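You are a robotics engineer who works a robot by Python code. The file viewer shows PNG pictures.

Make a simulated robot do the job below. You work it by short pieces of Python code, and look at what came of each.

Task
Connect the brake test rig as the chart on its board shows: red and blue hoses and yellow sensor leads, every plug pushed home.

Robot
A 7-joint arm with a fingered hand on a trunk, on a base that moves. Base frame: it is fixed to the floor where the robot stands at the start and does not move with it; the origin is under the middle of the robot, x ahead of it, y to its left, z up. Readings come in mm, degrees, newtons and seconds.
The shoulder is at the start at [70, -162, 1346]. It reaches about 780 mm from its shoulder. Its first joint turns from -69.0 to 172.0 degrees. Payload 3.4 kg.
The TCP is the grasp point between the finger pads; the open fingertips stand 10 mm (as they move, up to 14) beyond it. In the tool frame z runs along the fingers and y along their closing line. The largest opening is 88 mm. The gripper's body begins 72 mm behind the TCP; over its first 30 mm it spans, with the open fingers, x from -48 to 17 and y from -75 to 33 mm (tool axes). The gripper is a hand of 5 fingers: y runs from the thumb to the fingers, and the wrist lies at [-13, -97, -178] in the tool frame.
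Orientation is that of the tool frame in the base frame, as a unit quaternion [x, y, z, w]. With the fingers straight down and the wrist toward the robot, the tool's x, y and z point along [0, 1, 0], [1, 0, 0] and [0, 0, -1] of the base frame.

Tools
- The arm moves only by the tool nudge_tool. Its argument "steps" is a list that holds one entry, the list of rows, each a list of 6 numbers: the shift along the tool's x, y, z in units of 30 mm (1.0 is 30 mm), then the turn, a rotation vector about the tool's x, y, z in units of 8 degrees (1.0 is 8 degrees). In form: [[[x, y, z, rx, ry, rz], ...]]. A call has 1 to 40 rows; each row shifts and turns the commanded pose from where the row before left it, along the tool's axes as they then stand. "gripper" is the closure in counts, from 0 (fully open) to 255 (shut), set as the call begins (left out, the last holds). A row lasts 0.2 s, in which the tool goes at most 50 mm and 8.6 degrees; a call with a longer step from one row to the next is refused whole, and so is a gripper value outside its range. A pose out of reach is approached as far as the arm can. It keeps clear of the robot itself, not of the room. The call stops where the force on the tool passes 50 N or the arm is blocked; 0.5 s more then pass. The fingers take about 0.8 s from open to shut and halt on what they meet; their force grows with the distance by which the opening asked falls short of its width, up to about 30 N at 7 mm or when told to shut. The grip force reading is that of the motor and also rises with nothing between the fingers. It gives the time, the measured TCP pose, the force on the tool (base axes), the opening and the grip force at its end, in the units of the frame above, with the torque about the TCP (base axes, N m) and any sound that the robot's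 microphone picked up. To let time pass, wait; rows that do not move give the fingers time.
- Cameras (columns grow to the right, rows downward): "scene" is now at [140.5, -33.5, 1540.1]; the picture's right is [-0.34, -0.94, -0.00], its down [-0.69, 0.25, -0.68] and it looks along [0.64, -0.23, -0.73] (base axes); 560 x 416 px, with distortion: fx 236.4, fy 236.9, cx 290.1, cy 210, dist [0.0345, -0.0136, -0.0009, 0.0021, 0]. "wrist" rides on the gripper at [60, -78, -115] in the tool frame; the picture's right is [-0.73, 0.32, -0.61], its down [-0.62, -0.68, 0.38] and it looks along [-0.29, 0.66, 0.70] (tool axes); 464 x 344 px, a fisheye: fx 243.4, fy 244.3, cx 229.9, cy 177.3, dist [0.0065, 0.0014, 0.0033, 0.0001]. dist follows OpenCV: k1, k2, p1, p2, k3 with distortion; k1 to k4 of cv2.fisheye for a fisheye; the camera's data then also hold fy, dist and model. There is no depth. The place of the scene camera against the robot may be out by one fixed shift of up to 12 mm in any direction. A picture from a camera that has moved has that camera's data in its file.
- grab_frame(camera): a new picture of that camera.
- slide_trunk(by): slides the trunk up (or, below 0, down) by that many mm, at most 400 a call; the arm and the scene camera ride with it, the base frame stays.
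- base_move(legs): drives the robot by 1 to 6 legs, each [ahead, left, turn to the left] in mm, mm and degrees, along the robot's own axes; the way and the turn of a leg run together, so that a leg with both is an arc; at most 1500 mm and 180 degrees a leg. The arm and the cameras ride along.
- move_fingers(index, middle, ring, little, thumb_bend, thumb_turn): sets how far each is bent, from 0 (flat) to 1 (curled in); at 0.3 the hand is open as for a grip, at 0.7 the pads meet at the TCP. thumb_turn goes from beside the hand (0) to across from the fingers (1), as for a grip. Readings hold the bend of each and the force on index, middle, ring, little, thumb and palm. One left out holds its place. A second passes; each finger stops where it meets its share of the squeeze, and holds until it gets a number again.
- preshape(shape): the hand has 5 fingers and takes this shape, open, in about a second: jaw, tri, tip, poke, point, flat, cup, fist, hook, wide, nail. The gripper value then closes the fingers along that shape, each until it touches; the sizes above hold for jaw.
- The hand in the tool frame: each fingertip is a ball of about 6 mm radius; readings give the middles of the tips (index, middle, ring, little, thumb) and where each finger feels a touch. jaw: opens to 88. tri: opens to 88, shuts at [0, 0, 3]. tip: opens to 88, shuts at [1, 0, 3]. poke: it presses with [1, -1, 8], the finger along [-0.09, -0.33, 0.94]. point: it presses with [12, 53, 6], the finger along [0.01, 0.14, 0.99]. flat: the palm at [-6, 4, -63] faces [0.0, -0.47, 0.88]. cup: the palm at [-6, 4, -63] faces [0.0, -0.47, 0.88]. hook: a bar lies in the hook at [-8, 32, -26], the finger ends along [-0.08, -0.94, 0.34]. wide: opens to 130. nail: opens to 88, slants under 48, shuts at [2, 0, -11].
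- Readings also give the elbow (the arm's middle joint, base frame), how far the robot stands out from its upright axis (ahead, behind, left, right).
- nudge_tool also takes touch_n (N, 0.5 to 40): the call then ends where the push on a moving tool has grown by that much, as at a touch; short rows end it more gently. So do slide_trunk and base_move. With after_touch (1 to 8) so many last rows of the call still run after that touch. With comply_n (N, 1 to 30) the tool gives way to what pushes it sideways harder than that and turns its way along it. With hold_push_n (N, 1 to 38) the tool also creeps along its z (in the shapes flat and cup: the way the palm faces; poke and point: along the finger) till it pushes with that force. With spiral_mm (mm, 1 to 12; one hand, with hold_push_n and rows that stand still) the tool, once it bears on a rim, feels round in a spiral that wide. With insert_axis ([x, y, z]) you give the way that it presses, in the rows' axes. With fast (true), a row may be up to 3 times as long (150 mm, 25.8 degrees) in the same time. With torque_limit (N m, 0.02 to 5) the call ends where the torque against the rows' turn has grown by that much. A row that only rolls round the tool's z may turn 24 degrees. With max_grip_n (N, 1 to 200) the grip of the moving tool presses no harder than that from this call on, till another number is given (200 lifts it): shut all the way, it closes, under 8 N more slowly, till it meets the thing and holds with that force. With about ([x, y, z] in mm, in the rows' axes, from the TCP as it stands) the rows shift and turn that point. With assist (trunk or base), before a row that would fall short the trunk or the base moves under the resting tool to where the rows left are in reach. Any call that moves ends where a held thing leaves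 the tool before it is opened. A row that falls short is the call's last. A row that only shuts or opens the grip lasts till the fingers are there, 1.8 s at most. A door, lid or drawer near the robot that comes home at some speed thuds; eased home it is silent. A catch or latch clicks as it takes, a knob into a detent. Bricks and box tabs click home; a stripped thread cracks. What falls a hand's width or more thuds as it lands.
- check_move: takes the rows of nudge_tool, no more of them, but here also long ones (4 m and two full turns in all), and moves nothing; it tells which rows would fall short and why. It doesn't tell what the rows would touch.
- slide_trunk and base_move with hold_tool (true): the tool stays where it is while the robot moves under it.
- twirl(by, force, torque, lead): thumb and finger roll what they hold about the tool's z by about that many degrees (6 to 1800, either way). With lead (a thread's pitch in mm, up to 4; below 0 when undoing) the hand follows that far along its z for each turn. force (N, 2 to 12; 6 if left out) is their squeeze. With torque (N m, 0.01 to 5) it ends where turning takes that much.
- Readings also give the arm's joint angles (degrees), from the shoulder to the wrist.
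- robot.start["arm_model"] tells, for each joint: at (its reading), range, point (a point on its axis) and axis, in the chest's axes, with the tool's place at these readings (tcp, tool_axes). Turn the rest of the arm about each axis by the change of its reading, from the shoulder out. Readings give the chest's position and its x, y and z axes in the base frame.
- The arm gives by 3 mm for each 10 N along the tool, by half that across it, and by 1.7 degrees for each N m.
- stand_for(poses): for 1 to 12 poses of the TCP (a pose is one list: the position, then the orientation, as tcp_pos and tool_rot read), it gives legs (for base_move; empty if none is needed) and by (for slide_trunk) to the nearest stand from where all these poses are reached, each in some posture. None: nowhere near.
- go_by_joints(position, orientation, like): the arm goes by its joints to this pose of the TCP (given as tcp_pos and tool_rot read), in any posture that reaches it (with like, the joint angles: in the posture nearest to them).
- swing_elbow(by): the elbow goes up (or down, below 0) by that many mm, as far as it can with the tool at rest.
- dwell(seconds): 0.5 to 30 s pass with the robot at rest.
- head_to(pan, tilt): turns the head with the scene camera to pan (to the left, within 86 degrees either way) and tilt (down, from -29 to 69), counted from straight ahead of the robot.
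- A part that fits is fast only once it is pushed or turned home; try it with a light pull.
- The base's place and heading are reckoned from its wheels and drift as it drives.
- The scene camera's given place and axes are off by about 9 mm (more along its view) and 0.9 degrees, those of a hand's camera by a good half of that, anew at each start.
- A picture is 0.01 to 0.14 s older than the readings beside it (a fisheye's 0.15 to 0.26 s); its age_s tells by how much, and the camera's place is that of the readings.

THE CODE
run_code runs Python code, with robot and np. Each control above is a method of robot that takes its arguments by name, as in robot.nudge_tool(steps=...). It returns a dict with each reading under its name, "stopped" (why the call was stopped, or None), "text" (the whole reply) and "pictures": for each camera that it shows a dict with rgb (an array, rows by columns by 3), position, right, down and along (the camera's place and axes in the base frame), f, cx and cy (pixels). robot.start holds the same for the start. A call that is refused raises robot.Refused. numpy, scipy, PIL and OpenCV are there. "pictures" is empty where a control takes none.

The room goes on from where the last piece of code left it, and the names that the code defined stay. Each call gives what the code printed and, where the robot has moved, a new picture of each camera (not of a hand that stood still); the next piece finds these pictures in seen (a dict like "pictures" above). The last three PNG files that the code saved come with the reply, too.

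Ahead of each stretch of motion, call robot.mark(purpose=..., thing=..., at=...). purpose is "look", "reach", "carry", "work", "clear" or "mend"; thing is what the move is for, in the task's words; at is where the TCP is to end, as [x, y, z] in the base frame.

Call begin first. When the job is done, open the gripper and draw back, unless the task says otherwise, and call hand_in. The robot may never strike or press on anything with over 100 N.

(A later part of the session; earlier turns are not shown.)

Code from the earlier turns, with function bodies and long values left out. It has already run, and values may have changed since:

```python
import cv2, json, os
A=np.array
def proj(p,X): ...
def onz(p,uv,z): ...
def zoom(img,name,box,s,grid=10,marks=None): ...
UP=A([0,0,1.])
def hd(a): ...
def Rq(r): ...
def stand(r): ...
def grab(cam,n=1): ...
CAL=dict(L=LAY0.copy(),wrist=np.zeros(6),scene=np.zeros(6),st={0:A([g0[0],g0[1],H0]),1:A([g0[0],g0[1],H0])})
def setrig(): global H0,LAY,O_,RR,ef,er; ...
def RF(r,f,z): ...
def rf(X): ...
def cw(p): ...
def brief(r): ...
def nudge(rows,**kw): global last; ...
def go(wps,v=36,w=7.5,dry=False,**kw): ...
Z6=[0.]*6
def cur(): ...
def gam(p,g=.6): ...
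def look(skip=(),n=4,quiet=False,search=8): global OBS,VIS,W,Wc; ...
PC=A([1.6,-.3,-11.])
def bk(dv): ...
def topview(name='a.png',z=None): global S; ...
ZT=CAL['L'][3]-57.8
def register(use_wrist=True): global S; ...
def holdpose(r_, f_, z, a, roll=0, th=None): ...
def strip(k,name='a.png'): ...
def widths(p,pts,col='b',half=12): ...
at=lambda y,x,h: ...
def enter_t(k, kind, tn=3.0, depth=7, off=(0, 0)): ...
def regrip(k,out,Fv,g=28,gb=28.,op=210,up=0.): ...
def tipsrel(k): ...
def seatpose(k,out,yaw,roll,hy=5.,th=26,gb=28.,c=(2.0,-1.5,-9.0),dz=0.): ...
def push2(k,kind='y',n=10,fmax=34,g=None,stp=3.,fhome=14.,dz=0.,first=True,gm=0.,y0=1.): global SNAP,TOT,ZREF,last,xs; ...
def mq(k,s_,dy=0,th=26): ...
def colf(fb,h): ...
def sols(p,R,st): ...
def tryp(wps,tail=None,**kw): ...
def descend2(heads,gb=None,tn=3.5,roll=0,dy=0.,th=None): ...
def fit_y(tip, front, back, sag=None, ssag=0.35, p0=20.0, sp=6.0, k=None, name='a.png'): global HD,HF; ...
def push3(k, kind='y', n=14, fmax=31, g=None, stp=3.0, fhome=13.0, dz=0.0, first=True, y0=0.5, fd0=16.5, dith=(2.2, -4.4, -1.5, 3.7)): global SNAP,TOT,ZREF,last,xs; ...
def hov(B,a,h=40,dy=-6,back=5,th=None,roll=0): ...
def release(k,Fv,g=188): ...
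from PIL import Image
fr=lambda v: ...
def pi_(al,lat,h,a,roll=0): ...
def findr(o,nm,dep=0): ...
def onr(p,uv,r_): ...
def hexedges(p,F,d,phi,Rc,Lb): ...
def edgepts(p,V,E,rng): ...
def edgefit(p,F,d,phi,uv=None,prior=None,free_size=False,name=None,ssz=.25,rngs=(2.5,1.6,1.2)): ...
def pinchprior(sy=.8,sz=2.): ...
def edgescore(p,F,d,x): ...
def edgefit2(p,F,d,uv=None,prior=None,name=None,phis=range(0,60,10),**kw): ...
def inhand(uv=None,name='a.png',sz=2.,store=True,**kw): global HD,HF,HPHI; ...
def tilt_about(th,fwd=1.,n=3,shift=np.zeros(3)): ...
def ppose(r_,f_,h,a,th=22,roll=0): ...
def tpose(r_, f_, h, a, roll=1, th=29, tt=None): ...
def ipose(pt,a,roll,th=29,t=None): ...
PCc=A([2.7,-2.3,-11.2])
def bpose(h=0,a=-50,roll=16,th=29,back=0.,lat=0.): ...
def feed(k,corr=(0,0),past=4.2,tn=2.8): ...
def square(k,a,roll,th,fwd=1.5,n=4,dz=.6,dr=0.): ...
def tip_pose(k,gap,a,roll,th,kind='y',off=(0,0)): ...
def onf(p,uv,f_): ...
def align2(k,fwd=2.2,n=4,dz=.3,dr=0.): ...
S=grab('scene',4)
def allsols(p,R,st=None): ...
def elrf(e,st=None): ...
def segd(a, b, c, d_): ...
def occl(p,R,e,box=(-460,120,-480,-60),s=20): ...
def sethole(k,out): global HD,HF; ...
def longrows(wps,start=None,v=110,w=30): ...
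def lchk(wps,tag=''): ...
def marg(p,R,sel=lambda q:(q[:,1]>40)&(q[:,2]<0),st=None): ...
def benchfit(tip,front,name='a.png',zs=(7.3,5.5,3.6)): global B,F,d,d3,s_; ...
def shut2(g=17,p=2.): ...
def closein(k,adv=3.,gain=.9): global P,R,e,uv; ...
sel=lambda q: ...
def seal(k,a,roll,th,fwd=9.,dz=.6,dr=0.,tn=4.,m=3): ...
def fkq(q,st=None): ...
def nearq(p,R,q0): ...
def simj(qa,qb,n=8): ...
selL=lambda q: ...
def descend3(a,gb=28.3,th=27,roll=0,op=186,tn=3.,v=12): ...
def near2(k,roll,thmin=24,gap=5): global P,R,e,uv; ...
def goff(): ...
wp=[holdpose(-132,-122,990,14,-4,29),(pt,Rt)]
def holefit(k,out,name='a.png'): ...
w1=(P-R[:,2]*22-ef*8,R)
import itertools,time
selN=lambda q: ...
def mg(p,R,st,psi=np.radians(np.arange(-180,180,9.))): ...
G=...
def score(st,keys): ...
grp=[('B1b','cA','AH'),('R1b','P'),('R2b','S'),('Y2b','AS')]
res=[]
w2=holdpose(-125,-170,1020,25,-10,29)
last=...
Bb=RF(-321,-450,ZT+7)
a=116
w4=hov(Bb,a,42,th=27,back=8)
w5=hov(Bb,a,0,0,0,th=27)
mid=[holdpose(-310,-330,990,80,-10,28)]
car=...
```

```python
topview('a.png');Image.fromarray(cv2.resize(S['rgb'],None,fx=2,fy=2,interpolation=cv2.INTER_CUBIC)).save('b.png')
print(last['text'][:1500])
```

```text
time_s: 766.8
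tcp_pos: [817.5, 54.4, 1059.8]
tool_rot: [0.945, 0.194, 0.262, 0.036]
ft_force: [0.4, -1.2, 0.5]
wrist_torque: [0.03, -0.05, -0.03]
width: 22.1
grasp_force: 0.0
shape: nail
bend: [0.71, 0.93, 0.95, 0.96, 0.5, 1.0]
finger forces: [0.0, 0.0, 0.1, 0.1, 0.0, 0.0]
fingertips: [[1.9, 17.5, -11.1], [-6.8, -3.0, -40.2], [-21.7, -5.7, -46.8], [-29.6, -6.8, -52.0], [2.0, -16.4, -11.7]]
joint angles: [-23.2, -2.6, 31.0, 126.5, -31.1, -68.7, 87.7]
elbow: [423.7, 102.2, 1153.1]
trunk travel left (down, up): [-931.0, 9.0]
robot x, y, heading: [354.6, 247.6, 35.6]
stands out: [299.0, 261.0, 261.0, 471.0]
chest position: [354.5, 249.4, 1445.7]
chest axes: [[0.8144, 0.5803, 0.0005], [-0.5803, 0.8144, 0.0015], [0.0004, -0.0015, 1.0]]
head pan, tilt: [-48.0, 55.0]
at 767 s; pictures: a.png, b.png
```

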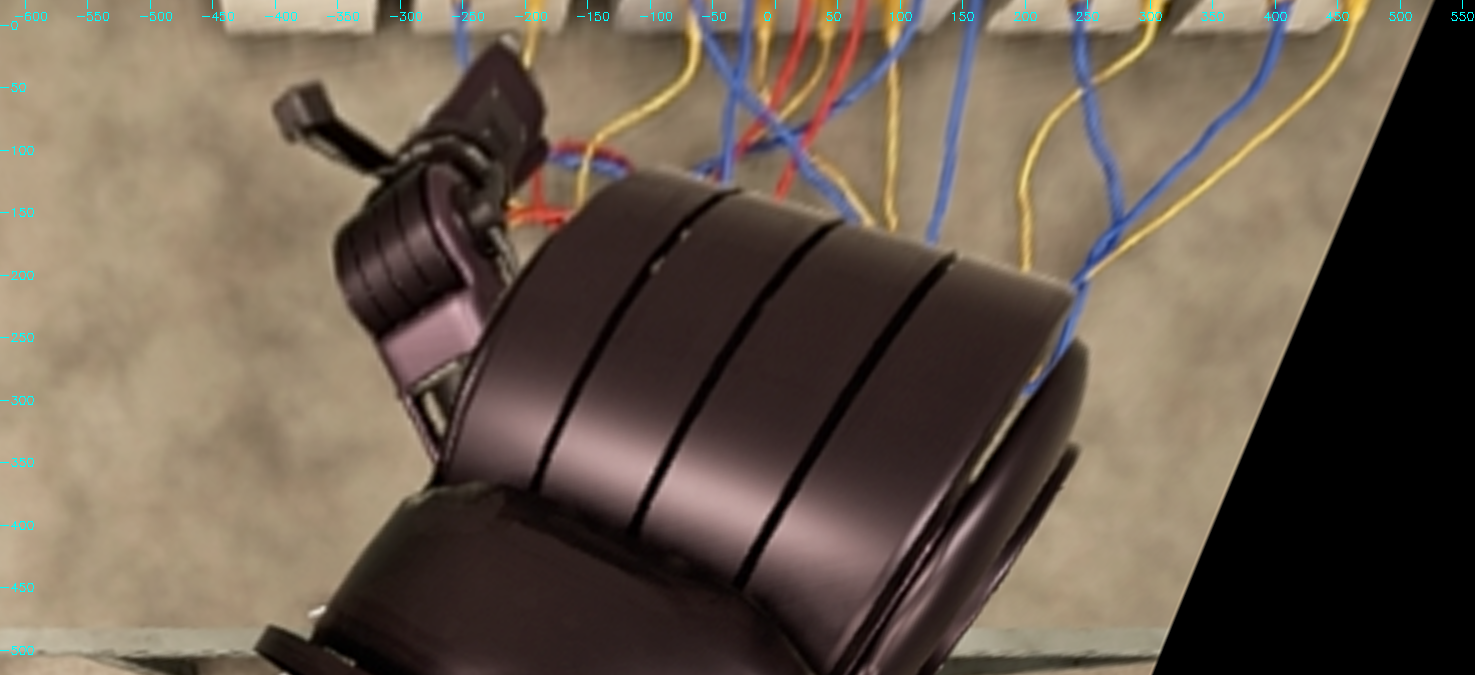

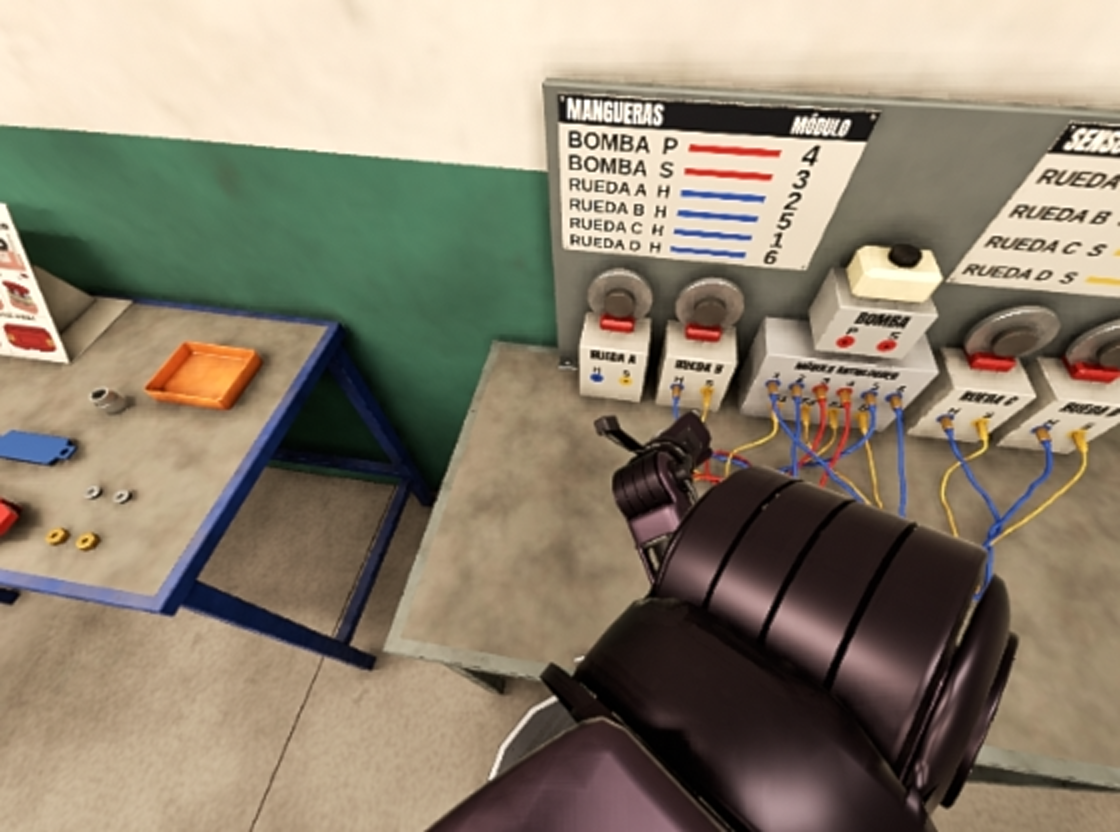

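```python
k='AH'
if tryp(mid+[w4]):
    robot.mark(purpose='reach',thing='free plug of the blue hose from port 2',at=w4[0].tolist())
    go(mid+[w4],gripper=186)
    look(n=6,quiet=True) if False else None
    W=grab('wrist',6);Wc=cw(W)
    zoom(gam(Wc,.7)['rgb'],'b.png',(100,100,330,300),5,marks=[proj(Wc,Bb)])
    topview('a.png')
```

```text
11 every row is in reach
t 769.9 tcp [-313.7 -455.   919. ] F [-0.2 -0.1 -0.8] w 24.2 ff [0.1, 0.0, 0.0, 0.0, 0.0, 0.0] tips [2.3, 17.5, -10.7] [1.6, -18.1, -12.2] q [-58, 20, -7, 108, -60, -12, 118] el [ -21. -555. 1266.] zc 1445.0 | None ["joints allow a turn about the tool's z of: [80.0, -260.0]"]
at 770 s; pictures: scene, wrist, b.png, a.png
```

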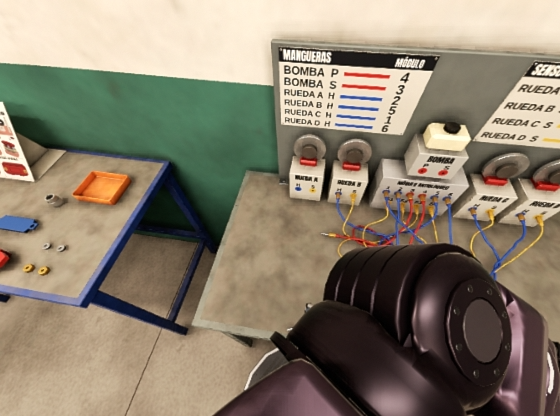

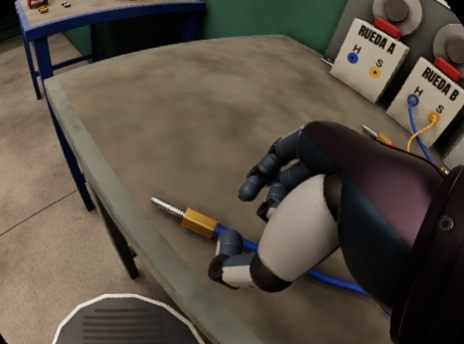

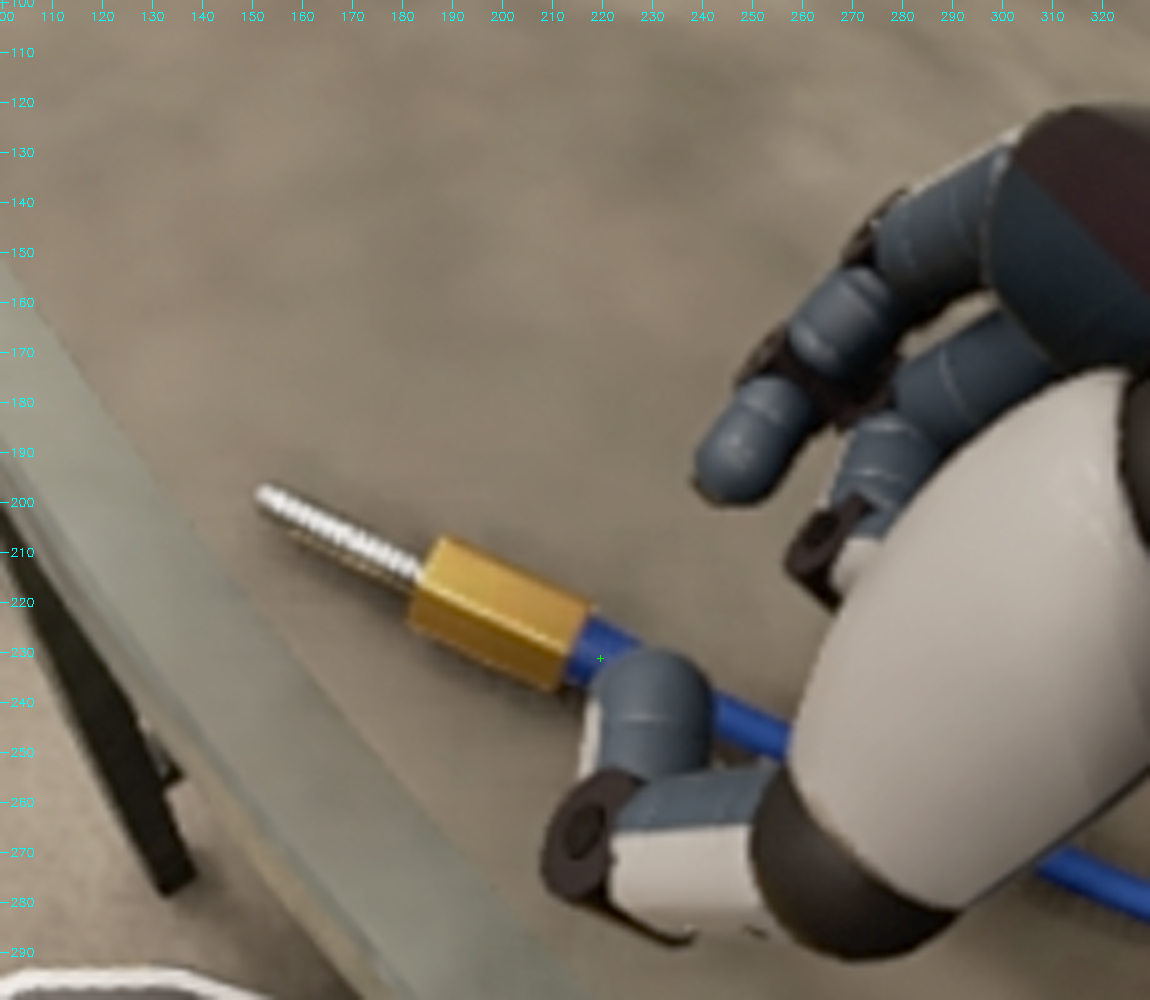

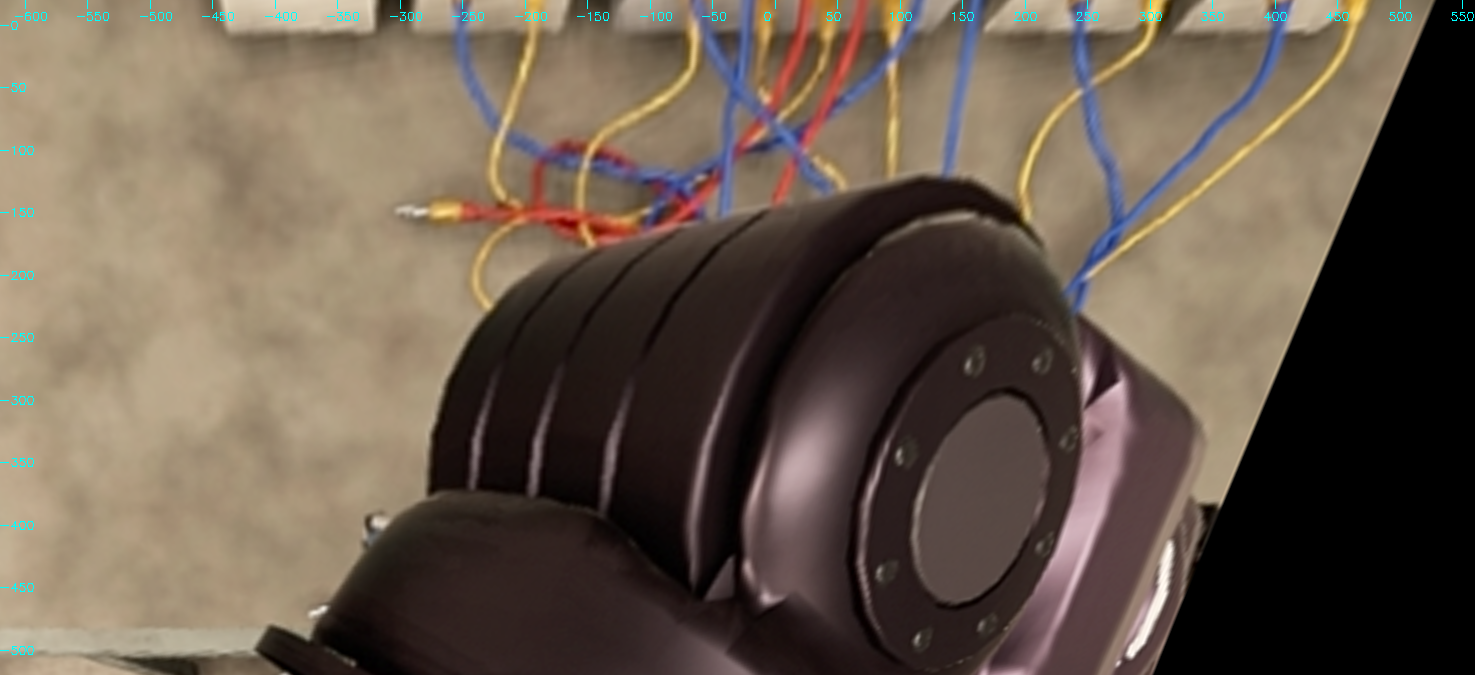

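```python
benchfit((151.5,198.5),(184.5,215.5))
```

```text
F [-346.5 -462.8  888.3] pitch 7.3 heading 118.2 [65.5  7.6 23.6 27. ] [0.3 0.3 0.5 1.  2.2] B [-321.6 -449.4  884.7] h 3.9
at 770 s; pictures: a.png
```

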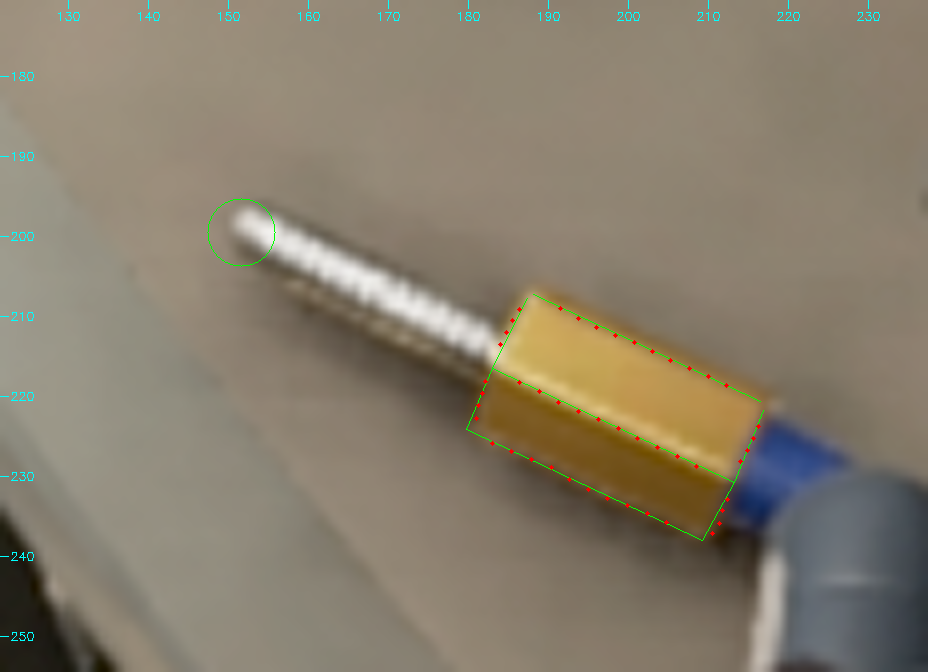

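```python
for z in (7,5,3.5,11):
    T=onz(Wc,A([151.8,199.6]),ZT+z);F_=onz(Wc,A([184.5,215.8]),ZT+7);Rr=onz(Wc,A([214,229.5]),ZT+7);dd=(T-F_)@RR;d2=(F_-Rr)@RR
    print(z,rf(T),rf(F_),rf(Rr),np.linalg.norm(T-F_),np.linalg.norm(F_-Rr),np.degrees(np.arctan2(-dd[0],dd[1])),np.degrees(np.arctan2(-d2[0],d2[1])))
```

```text
7 [-372.3 -474.   887.8] [-346.4 -462.4  887.8] [-324.5 -452.4  887.8] 28.439634152629917 24.008763828527623 114.23040100115368 114.53486842110829
5 [-373.5 -473.4  885.8] [-346.4 -462.4  887.8] [-324.5 -452.4  887.8] 29.32146479954411 24.008763828527623 112.0915966872622 114.53486842110829
3.5 [-374.3 -472.9  884.3] [-346.4 -462.4  887.8] [-324.5 -452.4  887.8] 30.09302251968685 24.008763828527623 110.56544248056815 114.53486842110829
11 [-370.  -475.4  891.8] [-346.4 -462.4  887.8] [-324.5 -452.4  887.8] 27.237250919554235 24.008763828527623 118.87898832081324 114.53486842110829
at 770 s; pictures: none, as the robot has not moved
```

```python
F=RF(-346.5,-462.5,ZT+7.2);d=hd(114.5);d3=d;s_=np.cross(d,UP);B=F-d*28.5
descend3(114.5,gb=28.7,th=26.5)
W=grab('wrist',6);Wc=cw(W)
zoom(gam(Wc,.7)['rgb'],'b.png',(130,140,300,270),6,marks=[(190,192),(230,209)]);P,R=cur();print(rf(P+R@PC)-rf(B),(P+R@PC)[2]-ZT)
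```

```text
t 773.1 tcp [-323.2 -449.7  875.2] F [-0.7  0.8  1.6] w 23.7 ff [2.3, 0.0, 0.1, 0.0, 0.0, 0.0] tips [1.9, 17.7, -9.6] [2.0, -17.8, -12.1] q [-51, 14, -5, 98, -63, -8, 117] el [ -50. -574. 1233.] zc 1445.0 | stopped in row 10: the force on the tool changed by as much as was asked; the commanded pose now lies on the row's line, as far along as the tool got ['touch: [[-1.5, 14.9, -4.6], -, -, -, -]', "joints allow a turn about the tool's z of: [90.0, -10.0]", "stopped in row 10: the force on the tool changed by as much as was asked; the commanded pose now lies on the row's line, as far along as the tool got"]
[ 0.6  2.2 -2.2] 4.981000945585379
at 773 s; pictures: scene, wrist, b.png
```

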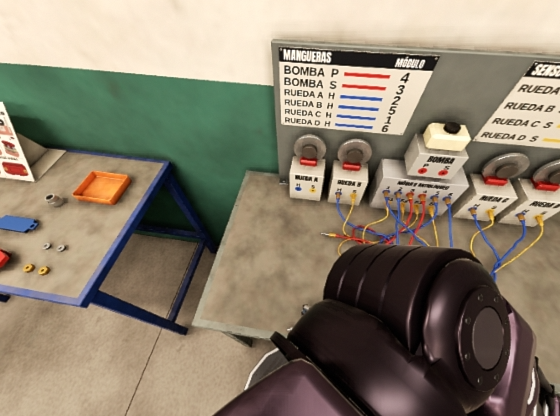

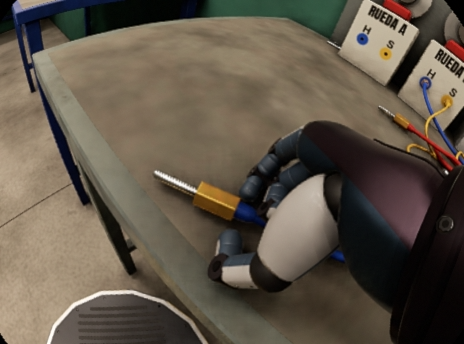

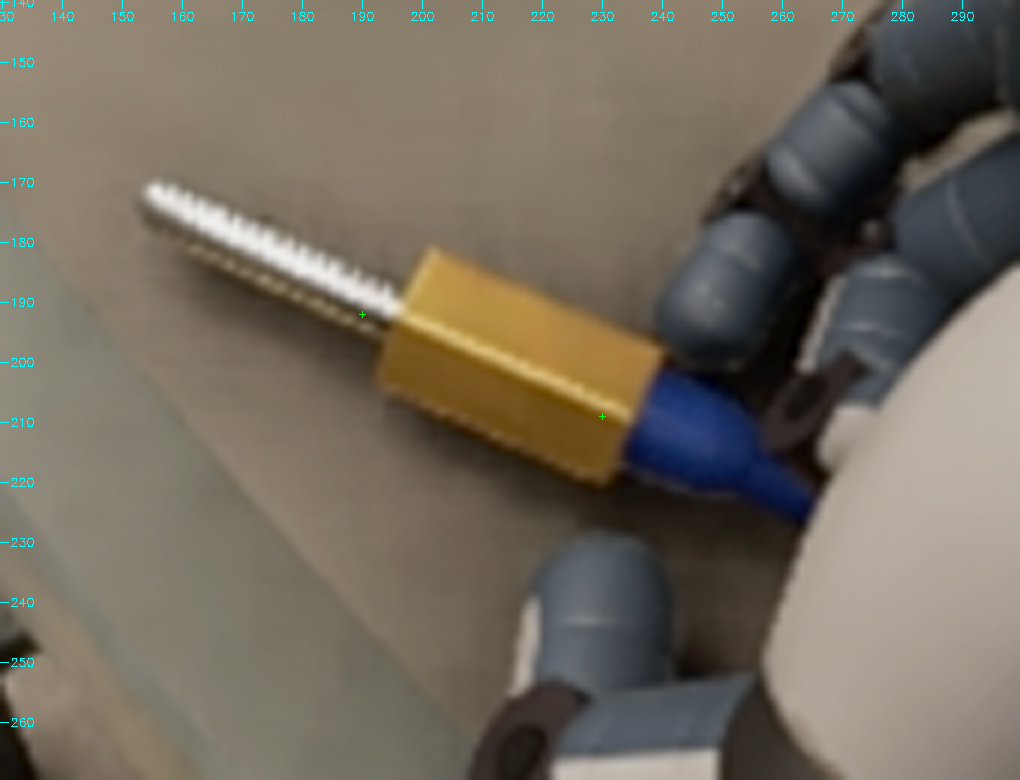

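```python
P,R=cur()
o=edgefit2(Wc,onz(Wc,A([196.5,193.]),ZT+7),d,A([154.5,174.]),prior=lambda F,d:[(F[2]-ZT-7.2)/1.5,d[2]/.02],name='a.png')
F_,d_=o[:2];print(rf(F_),o[2][5:],'tool F',R.T@(F_-P),'dir',R.T@d_)
for nm,c in(('PC',PC),('PCc',PCc)):
    v=P+R@c-F_;print(nm,'back',-(v@d_),'lat',v@s_,'up',v[2])
for uv_ in((190,192),(230,209)):
    x=onz(Wc,A(uv_,float),F_[2]);print((x-F_)@d_,(x-F_)@s_)
```

```text
[-344.3 -462.2  891.4] [69.1  7.8 23.3 27. ] tool F [29.1 -2.8 -3.8] dir [ 0.9 -0.   0.4]
PC back 27.955226529541445 lat 2.3816893069839025 up -5.622588389153407
PCc back 26.993943112715957 lat 0.38918577895369294 up -4.940079561240168
3.619512883874391 -1.7134345590308038
-20.628858042424838 -1.361524022253298
at 773 s; pictures: a.png
```

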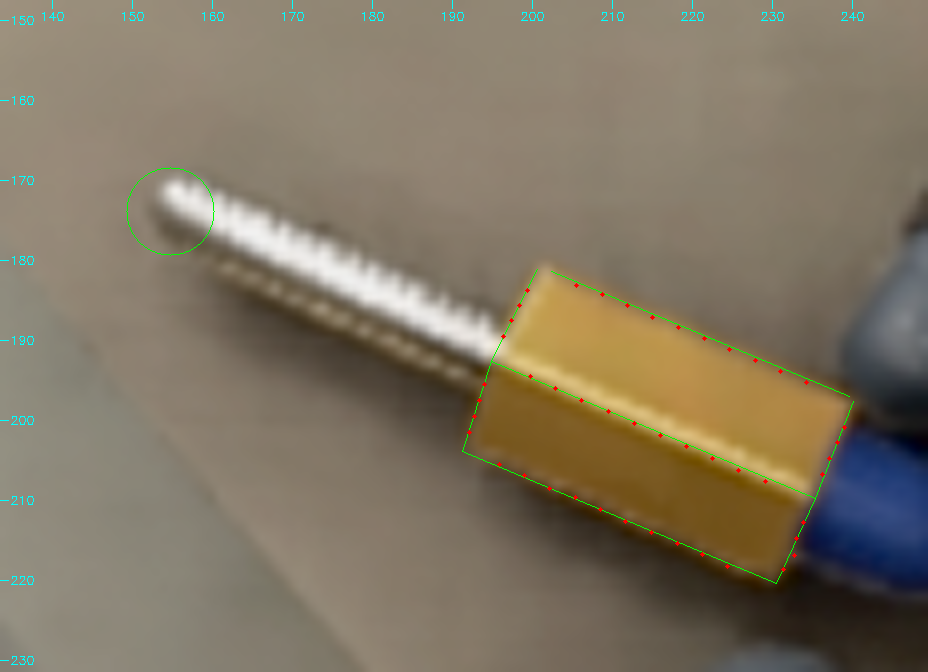

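```python
R=Rq(last)
nudge([bk(-d*1.8),Z6,Z6,Z6,Z6],gripper=255,max_grip_n=17,hold_push_n=1.5,insert_axis=(R.T@-UP).tolist());goff()
W=grab('wrist',6);Wc=cw(W)
zoom(gam(Wc,.7)['rgb'],'b.png',(130,140,300,270),6,marks=[(190,192),(230,209)])
```

```text
t 774.6 tcp [-321.9 -449.6  874.9] F [1.4 1.2 0.2] w 5.9 ff [7.5, 0.1, 0.0, 0.0, 8.1, 0.1] tips [3.3, 5.8, -10.8] [1.9, -10.3, -11.7] q [-51, 14, -5, 98, -63, -8, 117] el [ -53. -574. 1233.] zc 1444.9 | None ['mean force: [0.13, -0.17, 0.67]', 'touch: [[3.4, 2.9, -13.1], -, -, -, [2.5, -6.4, -11.7]]', "joints allow a turn about the tool's z of: [90.0, -10.0]"]
contact toward palm: index 2.1 thumb 0.3
at 775 s; pictures: scene, wrist, b.png
```

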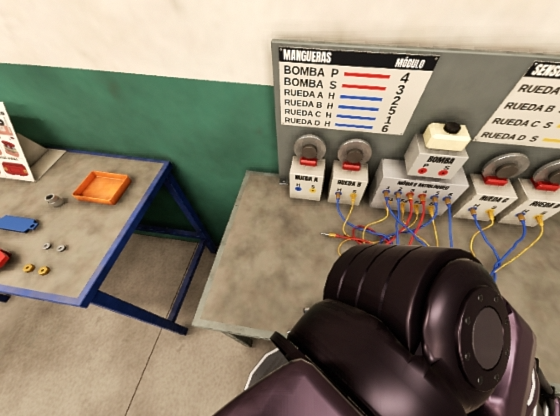

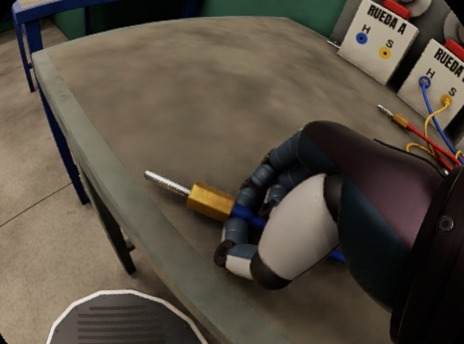

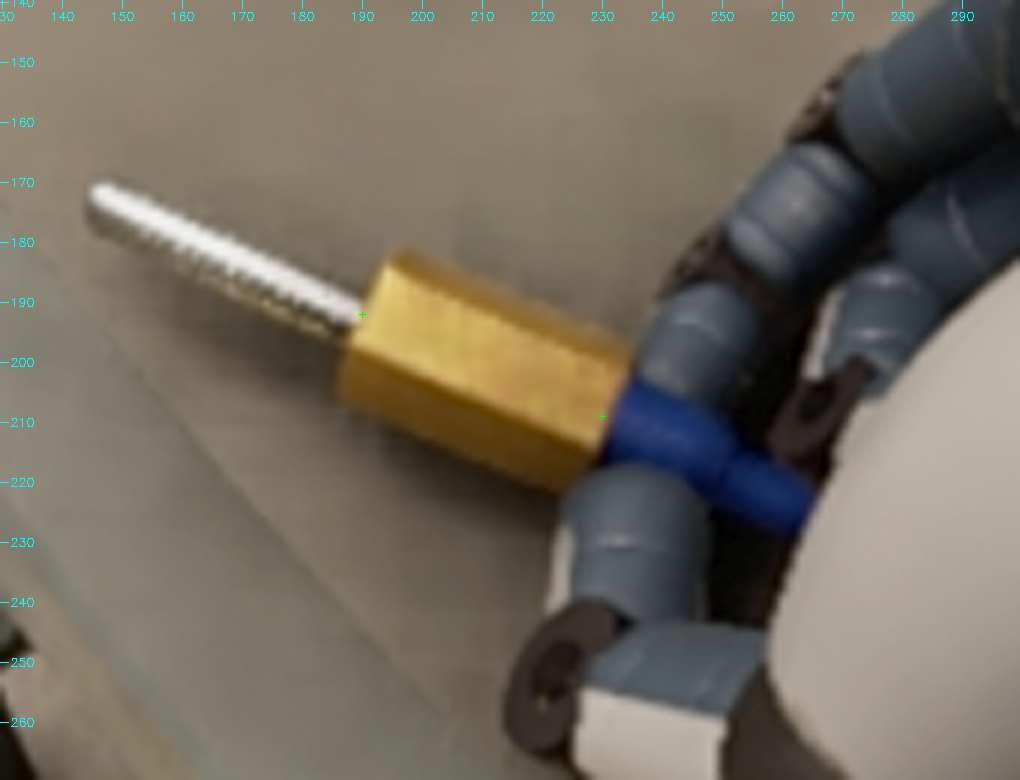

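```python
z0=cur()[0][2]
robot.mark(purpose='mend',thing='grip on the blue plug',at=(cur()[0]+UP*3.5).tolist())
nudge([Z6,Z6,bk(UP*2),bk(UP*1.8)],gripper=208)
W=grab('wrist',6);Wc=cw(W);print('rose',cur()[0][2]-z0)
zoom(gam(Wc,.7)['rgb'],'b.png',(130,140,300,270),6,marks=[(190,192),(230,209)])
```

```text
t 776.6 tcp [-322.3 -448.8  880.3] F [ 0.6 -0.4  0.5] w 15.7 ff [0.0, 0.0, 0.0, 0.1, 0.0, 0.0] tips [1.5, 15.6, -10.2] [1.6, -14.2, -10.9] q [-51, 15, -5, 99, -62, -9, 117] el [ -48. -568. 1234.] zc 1445.0 | None ["joints allow a turn about the tool's z of: [90.0, -260.0]"]
rose 5.399999999999977
at 777 s; pictures: scene, wrist, b.png
```

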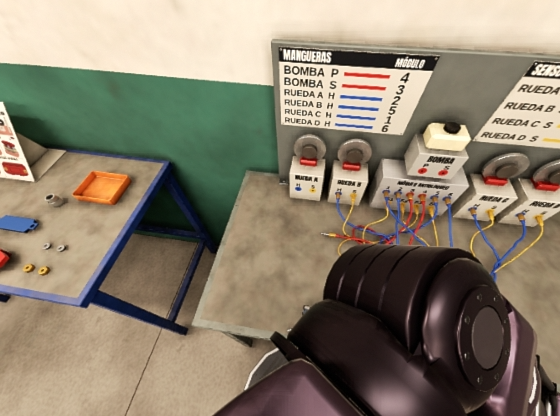

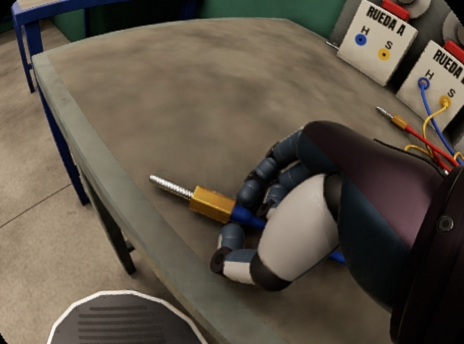

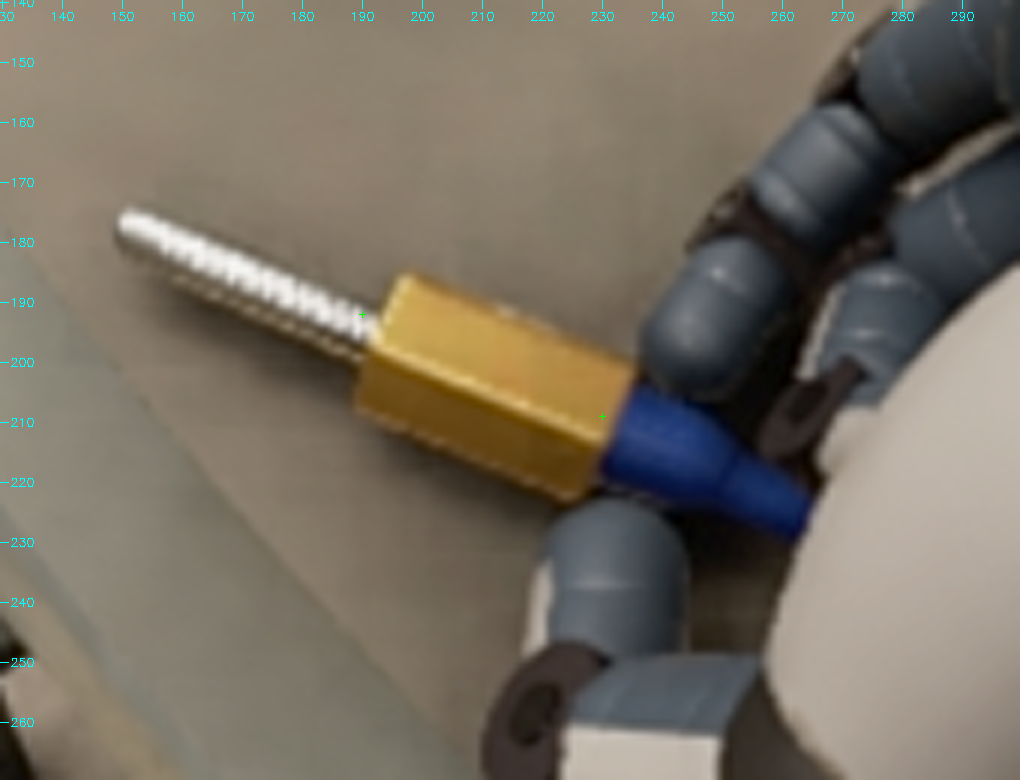

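```python
nudge([bk(-UP*1.5),bk(-UP*.9)]);print('above first grip',cur()[0][2]-z0)
if 1.3<cur()[0][2]-z0<3.6:
    nudge([Z6]*5,gripper=255,max_grip_n=17);goff()
W=grab('wrist',6);Wc=cw(W)
zoom(gam(Wc,.7)['rgb'],'b.png',(130,140,300,270),6,marks=[(190,192),(230,209)])
```

```text
t 777.3 tcp [-321.8 -449.8  876. ] F [ 0.1 -0.6  0.8] w 17.2 ff [0.0, 0.0, 0.1, 0.0, 0.5, 0.0] tips [2.7, 13.7, -11.0] [1.6, -14.2, -10.9] q [-51, 14, -5, 98, -62, -8, 117] el [ -50. -571. 1232.] zc 1445.0 | None ['touch: [-, -, -, -, [-0.6, -10.3, -5.2]]', "joints allow a turn about the tool's z of: [90.0, -260.0]"]
above first grip 1.1000000000000227
at 777 s; pictures: scene, wrist, b.png
```

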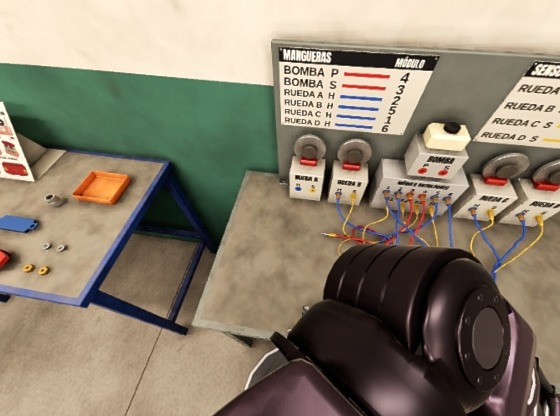

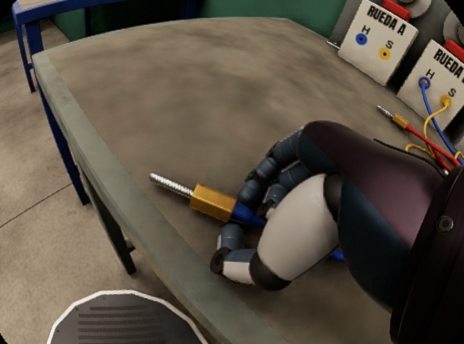

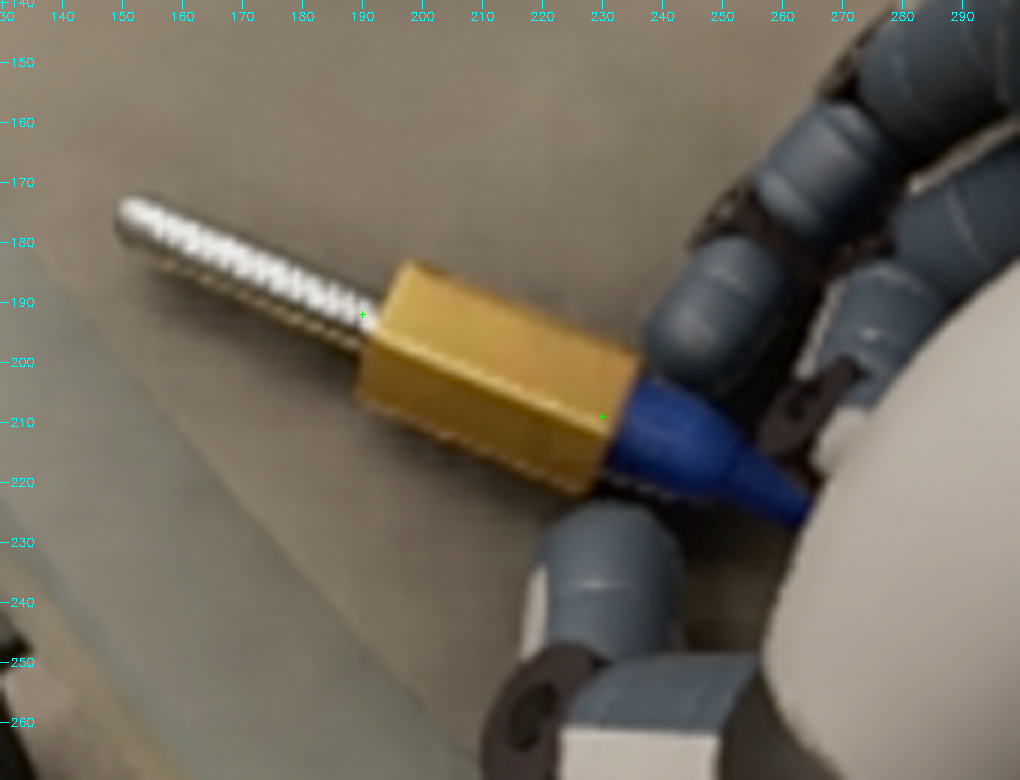

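```python
nudge([bk(UP*.7)]);print('above first grip',cur()[0][2]-z0)
if 1.3<cur()[0][2]-z0<3.8:
    nudge([Z6]*5,gripper=255,max_grip_n=17);goff()
W=grab('wrist',6);Wc=cw(W)
zoom(gam(Wc,.7)['rgb'],'b.png',(130,140,300,270),6,marks=[(190,192),(230,209)])
```

```text
t 777.8 tcp [-321.7 -450.7  877.1] F [-1.   0.4 -0.2] w 17.2 ff [0.1, 0.1, 0.0, 0.1, 0.0, 0.0] tips [2.7, 13.7, -11.0] [1.6, -14.2, -10.9] q [-51, 15, -5, 98, -62, -8, 117] el [ -49. -571. 1233.] zc 1445.0 | None ["joints allow a turn about the tool's z of: [90.0, -260.0]"]
above first grip 2.2000000000000455
t 779.6 tcp [-321.7 -450.6  877. ] F [ 0.4 -0.   0.1] w 4.4 ff [16.0, 0.0, 0.1, 0.1, 15.9, 0.1] tips [2.8, 6.1, -9.9] [0.8, -10.0, -13.3] q [-51, 14, -5, 98, -62, -8, 117] el [ -49. -571. 1233.] zc 1445.0 | None ['mean force: [0.15, 0.02, -0.03]', 'touch: [[2.1, 4.0, -10.6], -, -, -, [1.9, -6.3, -11.6]]', "joints allow a turn about the tool's z of: [90.0, -260.0]"]
contact toward palm: index 0.3 thumb -1.0
at 780 s; pictures: scene, wrist, b.png
```

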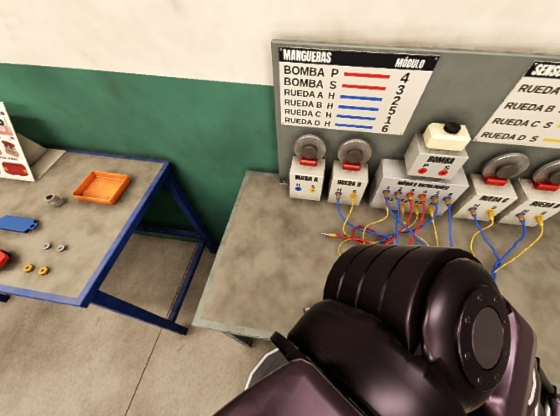

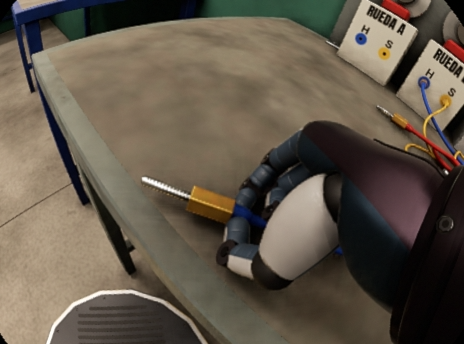

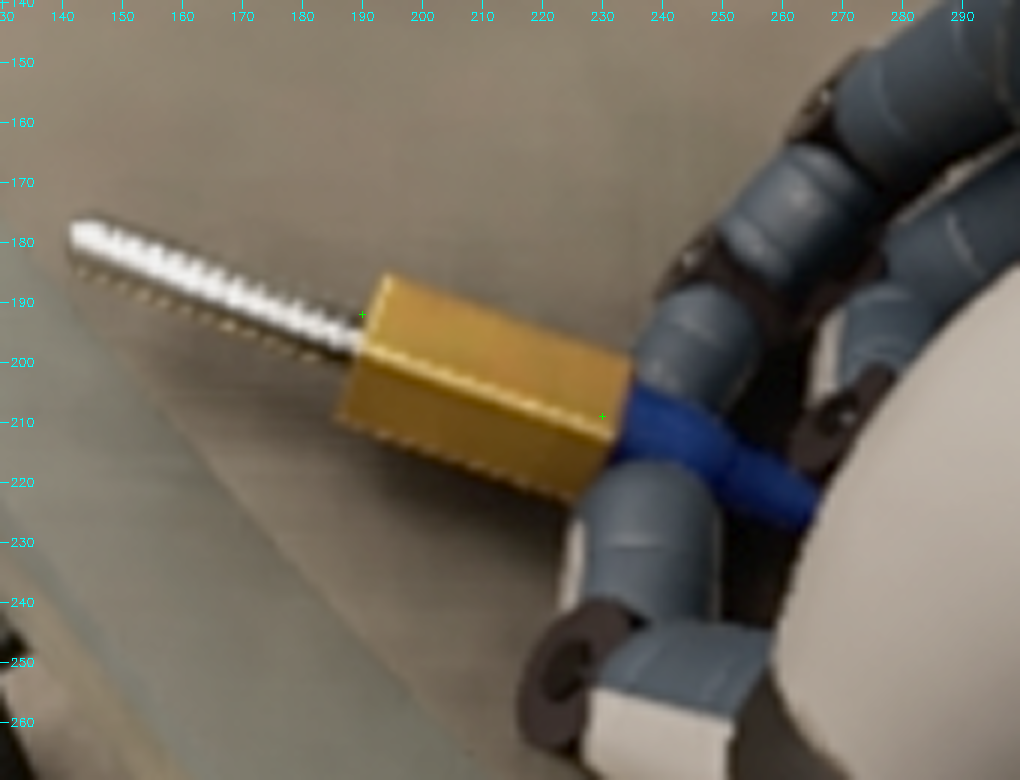

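```python
P,R=cur();HF=R.T@(F-P)+A([0,0,0.]);HD=R.T@d
HF=A([28.,-3,-2.]);inhand((143,180.5),sz=1.5,name='c.png')
wp=[holdpose(*c) for c in car]
robot.mark(purpose='carry',thing='blue hose plug to A H',at=wp[-1][0].tolist())
if tryp(wp[:3],v=20,w=5): go(wp[:3],v=20,w=5);goff()
W=grab('wrist',6);Wc=cw(W)
zoom(gam(Wc,.7)['rgb'],'b.png',(110,120,300,270),5,marks=[(143,180.5),(230,211)]);topview('a.png')
```

```text
F [30.2 -7.  -6.2] pitch 21.6 yaw -9.1 pinch-fingers [ 1.9 -0.5 -5.1] back 28.9 tip [ 58.7 -11.9   5. ] size [68.6  7.8 23.4 27. ] sd [0.4 0.6 0.6 0.9] med 0.09 uv [143.  180.4]
Traceback (most recent call last):
  File "code427", line 3, in <module>
    wp=[holdpose(*c) for c in car]
        ~~~~~~~~^^^^
TypeError: holdpose() missing 2 required positional arguments: 'z' and 'a'
at 780 s; pictures: c.png
```

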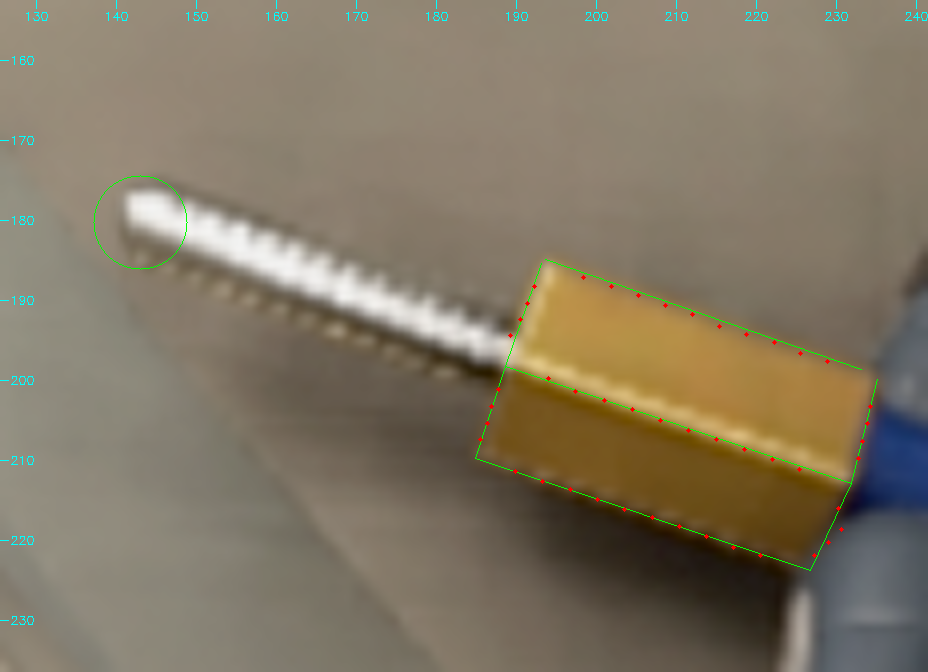

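```python
wp=car;print([rf(x[0]).round() for x in wp])
robot.mark(purpose='carry',thing='blue hose plug to A H',at=wp[-1][0].tolist())
if tryp(wp[:3],v=20,w=5): go(wp[:3],v=20,w=5);goff()
W=grab('wrist',6);Wc=cw(W)
zoom(gam(Wc,.7)['rgb'],'b.png',(110,120,300,270),5,marks=[(143,180.5),(230,211)]);topview('a.png')
```

```text
[array([-349., -449.,  912.]), array([-404., -373.,  940.]), array([-448., -252.,  948.]), array([-455., -147.,  945.]), array([-412.,  -71.,  930.]), array([-412.,  -16.,  930.])]
16 every row is in reach
t 783.3 tcp [-448.4 -250.3  951. ] F [ 1.5 -0.7 -0.4] w 3.4 ff [15.4, 0.0, 0.0, 0.0, 16.2, 0.1] tips [2.8, 6.1, -9.9] [0.8, -10.0, -13.3] q [-15, 8, -5, 102, -38, -73, 121] el [-206. -509. 1142.] zc 1444.7 | None ['touch: [[2.9, 4.2, -10.8], -, -, -, [2.3, -5.8, -11.7]]', "joints allow a turn about the tool's z of: [30.0, -210.0]"]
contact toward palm: index 0.8 thumb -0.7
at 783 s; pictures: scene, wrist, b.png, a.png
```

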